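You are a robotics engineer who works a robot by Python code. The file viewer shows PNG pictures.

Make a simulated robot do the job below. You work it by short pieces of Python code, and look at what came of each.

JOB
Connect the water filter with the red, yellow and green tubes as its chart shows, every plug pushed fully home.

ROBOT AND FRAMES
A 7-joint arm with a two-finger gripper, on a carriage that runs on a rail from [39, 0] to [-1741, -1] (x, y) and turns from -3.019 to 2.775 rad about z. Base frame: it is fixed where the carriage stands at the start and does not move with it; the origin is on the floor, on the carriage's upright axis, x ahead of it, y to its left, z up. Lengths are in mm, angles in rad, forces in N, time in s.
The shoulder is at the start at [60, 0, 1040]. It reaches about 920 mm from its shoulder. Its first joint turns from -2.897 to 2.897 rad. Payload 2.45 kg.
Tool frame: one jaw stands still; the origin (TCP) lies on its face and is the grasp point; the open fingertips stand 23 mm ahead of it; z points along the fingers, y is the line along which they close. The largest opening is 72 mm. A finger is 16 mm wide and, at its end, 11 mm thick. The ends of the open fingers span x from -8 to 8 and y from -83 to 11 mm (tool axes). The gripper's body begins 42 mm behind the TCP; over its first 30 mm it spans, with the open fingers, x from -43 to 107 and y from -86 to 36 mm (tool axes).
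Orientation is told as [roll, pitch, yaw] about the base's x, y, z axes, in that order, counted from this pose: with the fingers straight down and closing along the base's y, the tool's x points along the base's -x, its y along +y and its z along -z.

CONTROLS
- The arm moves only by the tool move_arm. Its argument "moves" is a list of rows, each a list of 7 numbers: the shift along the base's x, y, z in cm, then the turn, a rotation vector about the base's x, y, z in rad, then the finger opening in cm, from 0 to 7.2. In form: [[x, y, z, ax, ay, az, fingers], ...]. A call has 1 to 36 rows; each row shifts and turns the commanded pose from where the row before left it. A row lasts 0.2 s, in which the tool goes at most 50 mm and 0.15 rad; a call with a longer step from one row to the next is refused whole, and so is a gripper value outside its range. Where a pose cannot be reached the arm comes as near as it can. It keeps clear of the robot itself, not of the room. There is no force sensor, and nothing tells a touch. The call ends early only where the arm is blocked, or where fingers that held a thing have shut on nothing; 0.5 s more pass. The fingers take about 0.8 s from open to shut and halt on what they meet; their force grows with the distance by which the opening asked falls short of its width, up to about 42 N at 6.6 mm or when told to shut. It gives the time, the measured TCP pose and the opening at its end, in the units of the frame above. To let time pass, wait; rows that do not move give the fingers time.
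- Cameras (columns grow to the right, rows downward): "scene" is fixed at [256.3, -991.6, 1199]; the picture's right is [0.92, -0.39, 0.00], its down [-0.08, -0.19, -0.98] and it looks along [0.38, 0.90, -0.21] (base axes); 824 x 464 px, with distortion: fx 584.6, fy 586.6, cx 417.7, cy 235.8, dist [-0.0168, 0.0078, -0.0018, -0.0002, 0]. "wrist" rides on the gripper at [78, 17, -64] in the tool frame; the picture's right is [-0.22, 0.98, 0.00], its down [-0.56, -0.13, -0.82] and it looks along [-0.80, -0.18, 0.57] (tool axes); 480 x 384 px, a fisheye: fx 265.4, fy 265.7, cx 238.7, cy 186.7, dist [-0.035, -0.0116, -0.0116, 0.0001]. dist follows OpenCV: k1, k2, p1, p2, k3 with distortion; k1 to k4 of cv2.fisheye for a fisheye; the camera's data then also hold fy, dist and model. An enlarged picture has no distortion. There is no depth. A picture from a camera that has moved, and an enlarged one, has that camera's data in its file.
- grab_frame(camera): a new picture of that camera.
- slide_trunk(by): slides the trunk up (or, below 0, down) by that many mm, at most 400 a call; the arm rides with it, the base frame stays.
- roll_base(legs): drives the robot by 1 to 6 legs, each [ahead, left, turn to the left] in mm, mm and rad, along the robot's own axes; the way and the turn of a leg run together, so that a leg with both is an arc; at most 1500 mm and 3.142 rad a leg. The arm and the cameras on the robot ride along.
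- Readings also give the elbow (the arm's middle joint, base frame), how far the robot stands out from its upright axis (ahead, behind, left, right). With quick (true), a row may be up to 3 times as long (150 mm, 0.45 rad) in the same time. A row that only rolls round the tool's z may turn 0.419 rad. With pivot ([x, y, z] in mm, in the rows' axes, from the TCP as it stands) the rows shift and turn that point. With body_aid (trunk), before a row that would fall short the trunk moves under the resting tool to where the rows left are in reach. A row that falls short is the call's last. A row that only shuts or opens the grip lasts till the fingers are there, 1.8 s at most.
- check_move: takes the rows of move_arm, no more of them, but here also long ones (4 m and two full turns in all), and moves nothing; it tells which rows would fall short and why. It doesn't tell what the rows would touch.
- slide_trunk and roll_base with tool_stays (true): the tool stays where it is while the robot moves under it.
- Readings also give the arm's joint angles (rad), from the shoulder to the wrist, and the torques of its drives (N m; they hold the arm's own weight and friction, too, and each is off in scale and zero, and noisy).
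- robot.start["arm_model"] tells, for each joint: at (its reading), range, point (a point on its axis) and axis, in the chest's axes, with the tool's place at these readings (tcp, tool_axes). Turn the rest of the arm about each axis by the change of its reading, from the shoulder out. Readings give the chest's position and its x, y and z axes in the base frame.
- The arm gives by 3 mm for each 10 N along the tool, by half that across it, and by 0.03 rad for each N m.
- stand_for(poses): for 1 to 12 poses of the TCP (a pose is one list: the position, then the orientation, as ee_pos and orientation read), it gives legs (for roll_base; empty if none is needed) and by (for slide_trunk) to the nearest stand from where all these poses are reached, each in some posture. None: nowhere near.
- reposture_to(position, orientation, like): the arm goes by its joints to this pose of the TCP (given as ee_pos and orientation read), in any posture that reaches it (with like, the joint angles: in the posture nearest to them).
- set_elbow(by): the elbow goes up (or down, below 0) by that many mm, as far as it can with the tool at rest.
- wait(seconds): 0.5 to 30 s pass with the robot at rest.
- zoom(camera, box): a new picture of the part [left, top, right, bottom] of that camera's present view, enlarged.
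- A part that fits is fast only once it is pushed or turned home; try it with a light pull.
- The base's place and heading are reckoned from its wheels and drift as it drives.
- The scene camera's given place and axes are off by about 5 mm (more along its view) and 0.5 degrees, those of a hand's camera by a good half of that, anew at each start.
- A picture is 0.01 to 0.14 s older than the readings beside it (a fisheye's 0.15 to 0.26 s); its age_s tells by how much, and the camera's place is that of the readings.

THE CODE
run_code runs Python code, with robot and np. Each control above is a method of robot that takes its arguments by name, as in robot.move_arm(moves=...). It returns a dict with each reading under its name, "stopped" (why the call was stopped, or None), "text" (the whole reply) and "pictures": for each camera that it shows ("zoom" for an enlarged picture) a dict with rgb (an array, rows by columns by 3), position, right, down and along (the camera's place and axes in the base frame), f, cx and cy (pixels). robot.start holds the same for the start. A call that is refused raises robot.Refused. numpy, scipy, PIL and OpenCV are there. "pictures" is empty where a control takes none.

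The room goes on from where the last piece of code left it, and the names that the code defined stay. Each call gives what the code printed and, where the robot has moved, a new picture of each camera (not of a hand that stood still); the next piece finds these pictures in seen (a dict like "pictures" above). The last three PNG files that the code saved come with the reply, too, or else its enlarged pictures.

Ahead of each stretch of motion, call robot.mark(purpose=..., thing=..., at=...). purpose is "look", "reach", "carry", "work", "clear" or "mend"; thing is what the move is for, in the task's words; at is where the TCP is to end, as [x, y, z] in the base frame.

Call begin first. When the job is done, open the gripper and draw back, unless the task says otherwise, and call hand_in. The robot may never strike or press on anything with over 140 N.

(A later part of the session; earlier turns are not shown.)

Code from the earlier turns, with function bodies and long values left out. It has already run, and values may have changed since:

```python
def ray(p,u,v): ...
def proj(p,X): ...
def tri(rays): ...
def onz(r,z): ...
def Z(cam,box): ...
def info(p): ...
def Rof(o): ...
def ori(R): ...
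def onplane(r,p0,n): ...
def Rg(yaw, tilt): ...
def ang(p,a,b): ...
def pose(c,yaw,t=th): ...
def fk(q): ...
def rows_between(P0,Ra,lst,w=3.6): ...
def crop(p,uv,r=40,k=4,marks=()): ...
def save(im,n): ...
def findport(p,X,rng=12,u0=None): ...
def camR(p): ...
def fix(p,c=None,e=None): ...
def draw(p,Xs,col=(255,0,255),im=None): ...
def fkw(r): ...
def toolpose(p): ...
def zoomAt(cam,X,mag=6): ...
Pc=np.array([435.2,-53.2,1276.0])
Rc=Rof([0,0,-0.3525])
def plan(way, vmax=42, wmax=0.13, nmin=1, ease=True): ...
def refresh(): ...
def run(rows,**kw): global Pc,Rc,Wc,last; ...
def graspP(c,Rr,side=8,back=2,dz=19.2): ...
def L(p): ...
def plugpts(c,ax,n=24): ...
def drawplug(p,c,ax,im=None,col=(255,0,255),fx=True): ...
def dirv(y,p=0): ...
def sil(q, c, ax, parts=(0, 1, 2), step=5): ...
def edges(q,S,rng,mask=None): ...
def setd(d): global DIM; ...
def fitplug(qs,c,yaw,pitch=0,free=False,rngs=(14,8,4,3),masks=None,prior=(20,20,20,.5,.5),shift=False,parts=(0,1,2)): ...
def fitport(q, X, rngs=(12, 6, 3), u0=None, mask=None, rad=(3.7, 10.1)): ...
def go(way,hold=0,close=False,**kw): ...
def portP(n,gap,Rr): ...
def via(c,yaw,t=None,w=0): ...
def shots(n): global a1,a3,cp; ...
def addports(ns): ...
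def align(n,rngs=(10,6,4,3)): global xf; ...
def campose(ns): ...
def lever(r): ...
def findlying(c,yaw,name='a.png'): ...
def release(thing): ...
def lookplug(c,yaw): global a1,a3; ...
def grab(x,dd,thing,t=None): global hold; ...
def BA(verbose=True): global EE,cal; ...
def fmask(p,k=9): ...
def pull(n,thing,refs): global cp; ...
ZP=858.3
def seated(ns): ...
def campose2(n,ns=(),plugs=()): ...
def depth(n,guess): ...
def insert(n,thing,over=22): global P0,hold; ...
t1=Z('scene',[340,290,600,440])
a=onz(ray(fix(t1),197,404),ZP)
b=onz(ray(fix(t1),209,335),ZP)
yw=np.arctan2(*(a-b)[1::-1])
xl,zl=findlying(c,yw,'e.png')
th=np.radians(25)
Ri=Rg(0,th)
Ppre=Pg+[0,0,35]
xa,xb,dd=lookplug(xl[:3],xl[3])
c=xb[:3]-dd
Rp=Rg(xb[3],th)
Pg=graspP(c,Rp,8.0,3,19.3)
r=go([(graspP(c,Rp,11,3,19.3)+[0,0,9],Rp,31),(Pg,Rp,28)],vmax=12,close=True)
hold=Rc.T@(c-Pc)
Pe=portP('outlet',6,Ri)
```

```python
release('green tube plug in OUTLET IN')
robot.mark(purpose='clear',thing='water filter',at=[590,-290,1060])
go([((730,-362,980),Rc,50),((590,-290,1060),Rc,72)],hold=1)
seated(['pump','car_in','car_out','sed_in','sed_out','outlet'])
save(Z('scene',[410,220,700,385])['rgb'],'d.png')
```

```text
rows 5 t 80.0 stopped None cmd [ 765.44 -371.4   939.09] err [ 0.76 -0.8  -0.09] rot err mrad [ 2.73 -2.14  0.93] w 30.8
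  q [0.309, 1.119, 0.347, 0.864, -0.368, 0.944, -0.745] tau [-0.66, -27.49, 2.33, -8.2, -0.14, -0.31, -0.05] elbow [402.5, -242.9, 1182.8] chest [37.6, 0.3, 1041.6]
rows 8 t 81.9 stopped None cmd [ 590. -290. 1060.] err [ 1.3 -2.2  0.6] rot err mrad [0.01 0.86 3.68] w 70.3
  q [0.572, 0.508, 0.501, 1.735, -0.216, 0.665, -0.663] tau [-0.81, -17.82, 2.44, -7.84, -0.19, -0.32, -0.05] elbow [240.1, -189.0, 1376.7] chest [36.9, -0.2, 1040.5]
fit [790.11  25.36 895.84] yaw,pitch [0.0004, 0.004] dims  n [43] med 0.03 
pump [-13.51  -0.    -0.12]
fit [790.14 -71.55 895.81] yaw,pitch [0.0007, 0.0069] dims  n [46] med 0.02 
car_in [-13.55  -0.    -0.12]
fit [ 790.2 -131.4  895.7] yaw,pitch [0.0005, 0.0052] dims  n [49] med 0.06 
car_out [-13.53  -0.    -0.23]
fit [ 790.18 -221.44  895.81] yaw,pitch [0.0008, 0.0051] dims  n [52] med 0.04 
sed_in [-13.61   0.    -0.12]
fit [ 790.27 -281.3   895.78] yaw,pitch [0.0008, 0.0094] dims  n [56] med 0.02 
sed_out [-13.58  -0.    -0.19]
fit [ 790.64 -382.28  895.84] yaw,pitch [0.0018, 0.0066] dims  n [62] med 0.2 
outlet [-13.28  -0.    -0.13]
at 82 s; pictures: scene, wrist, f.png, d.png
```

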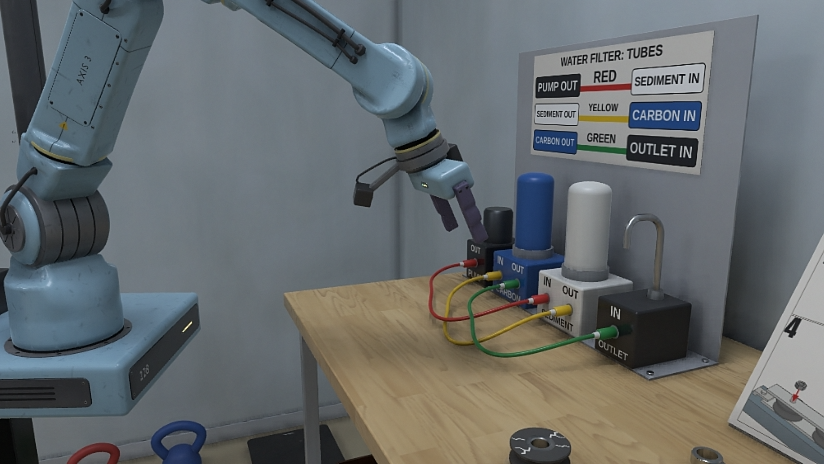

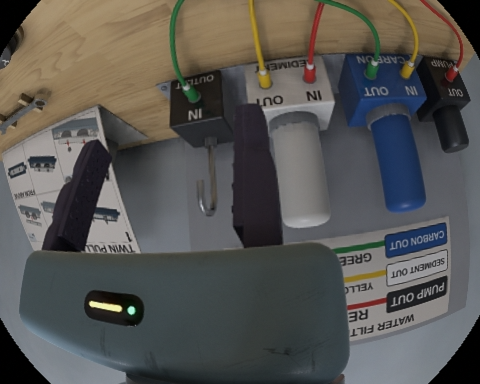

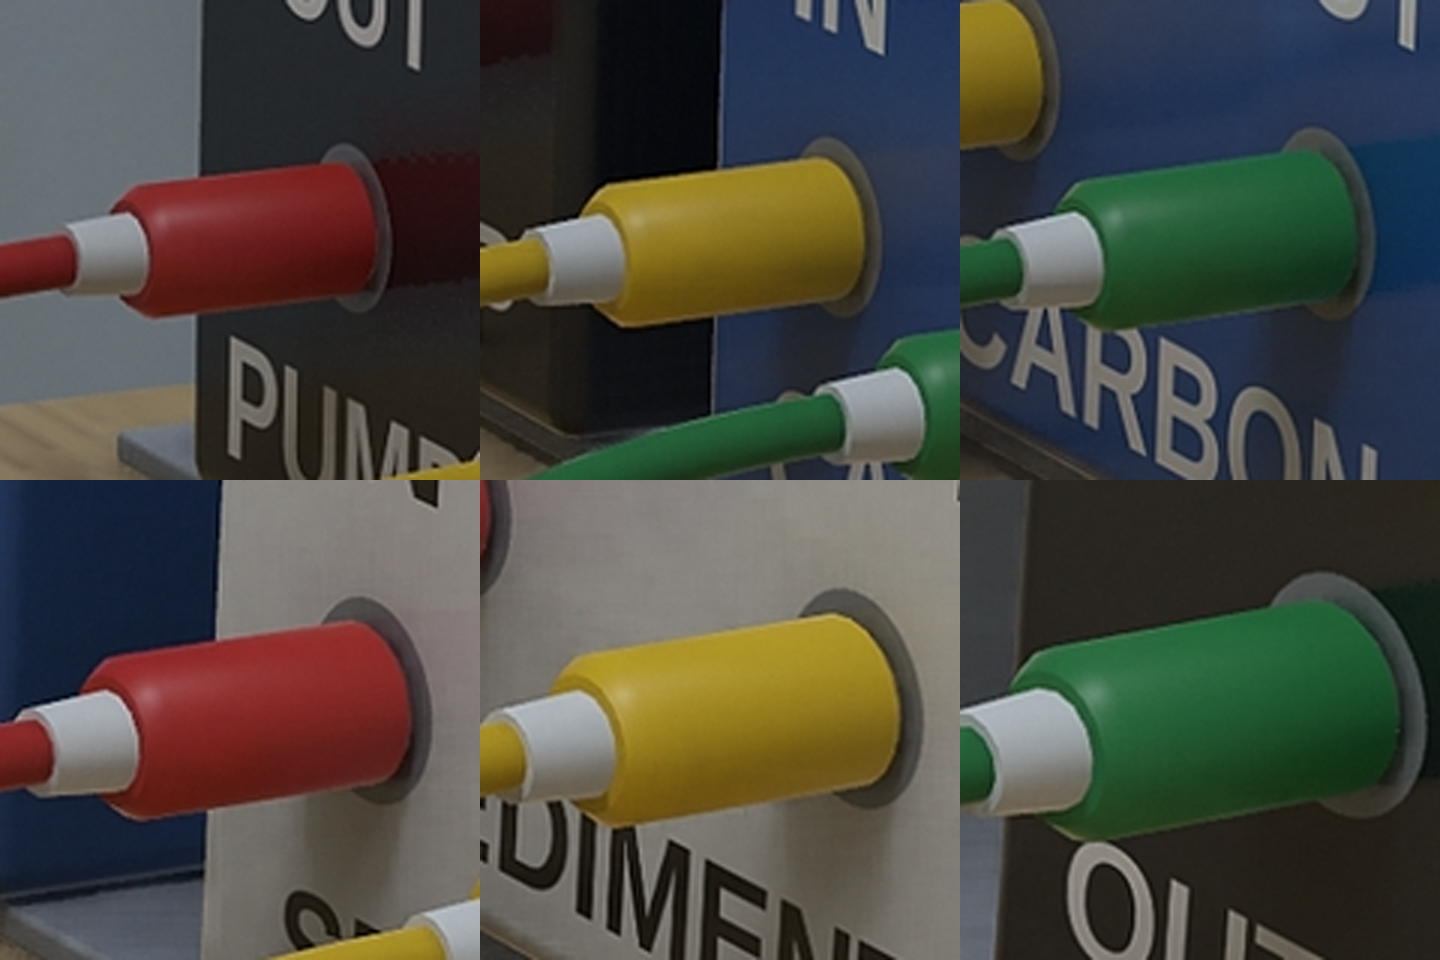

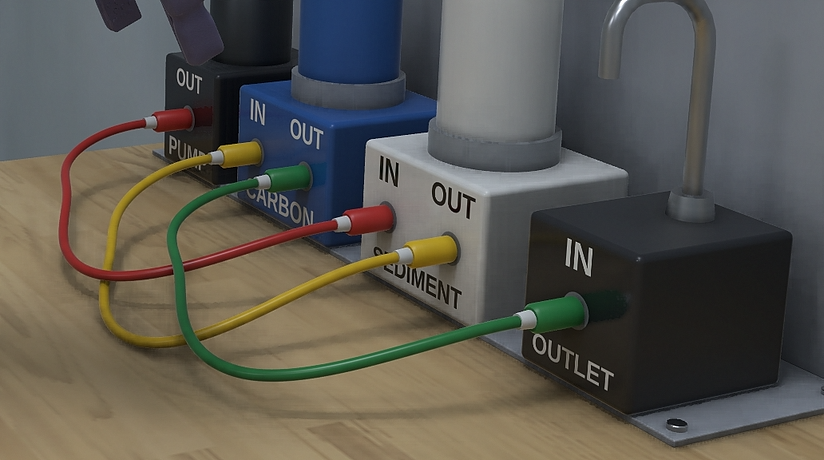

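Request:
hand_in()

```text
Handed in.
```

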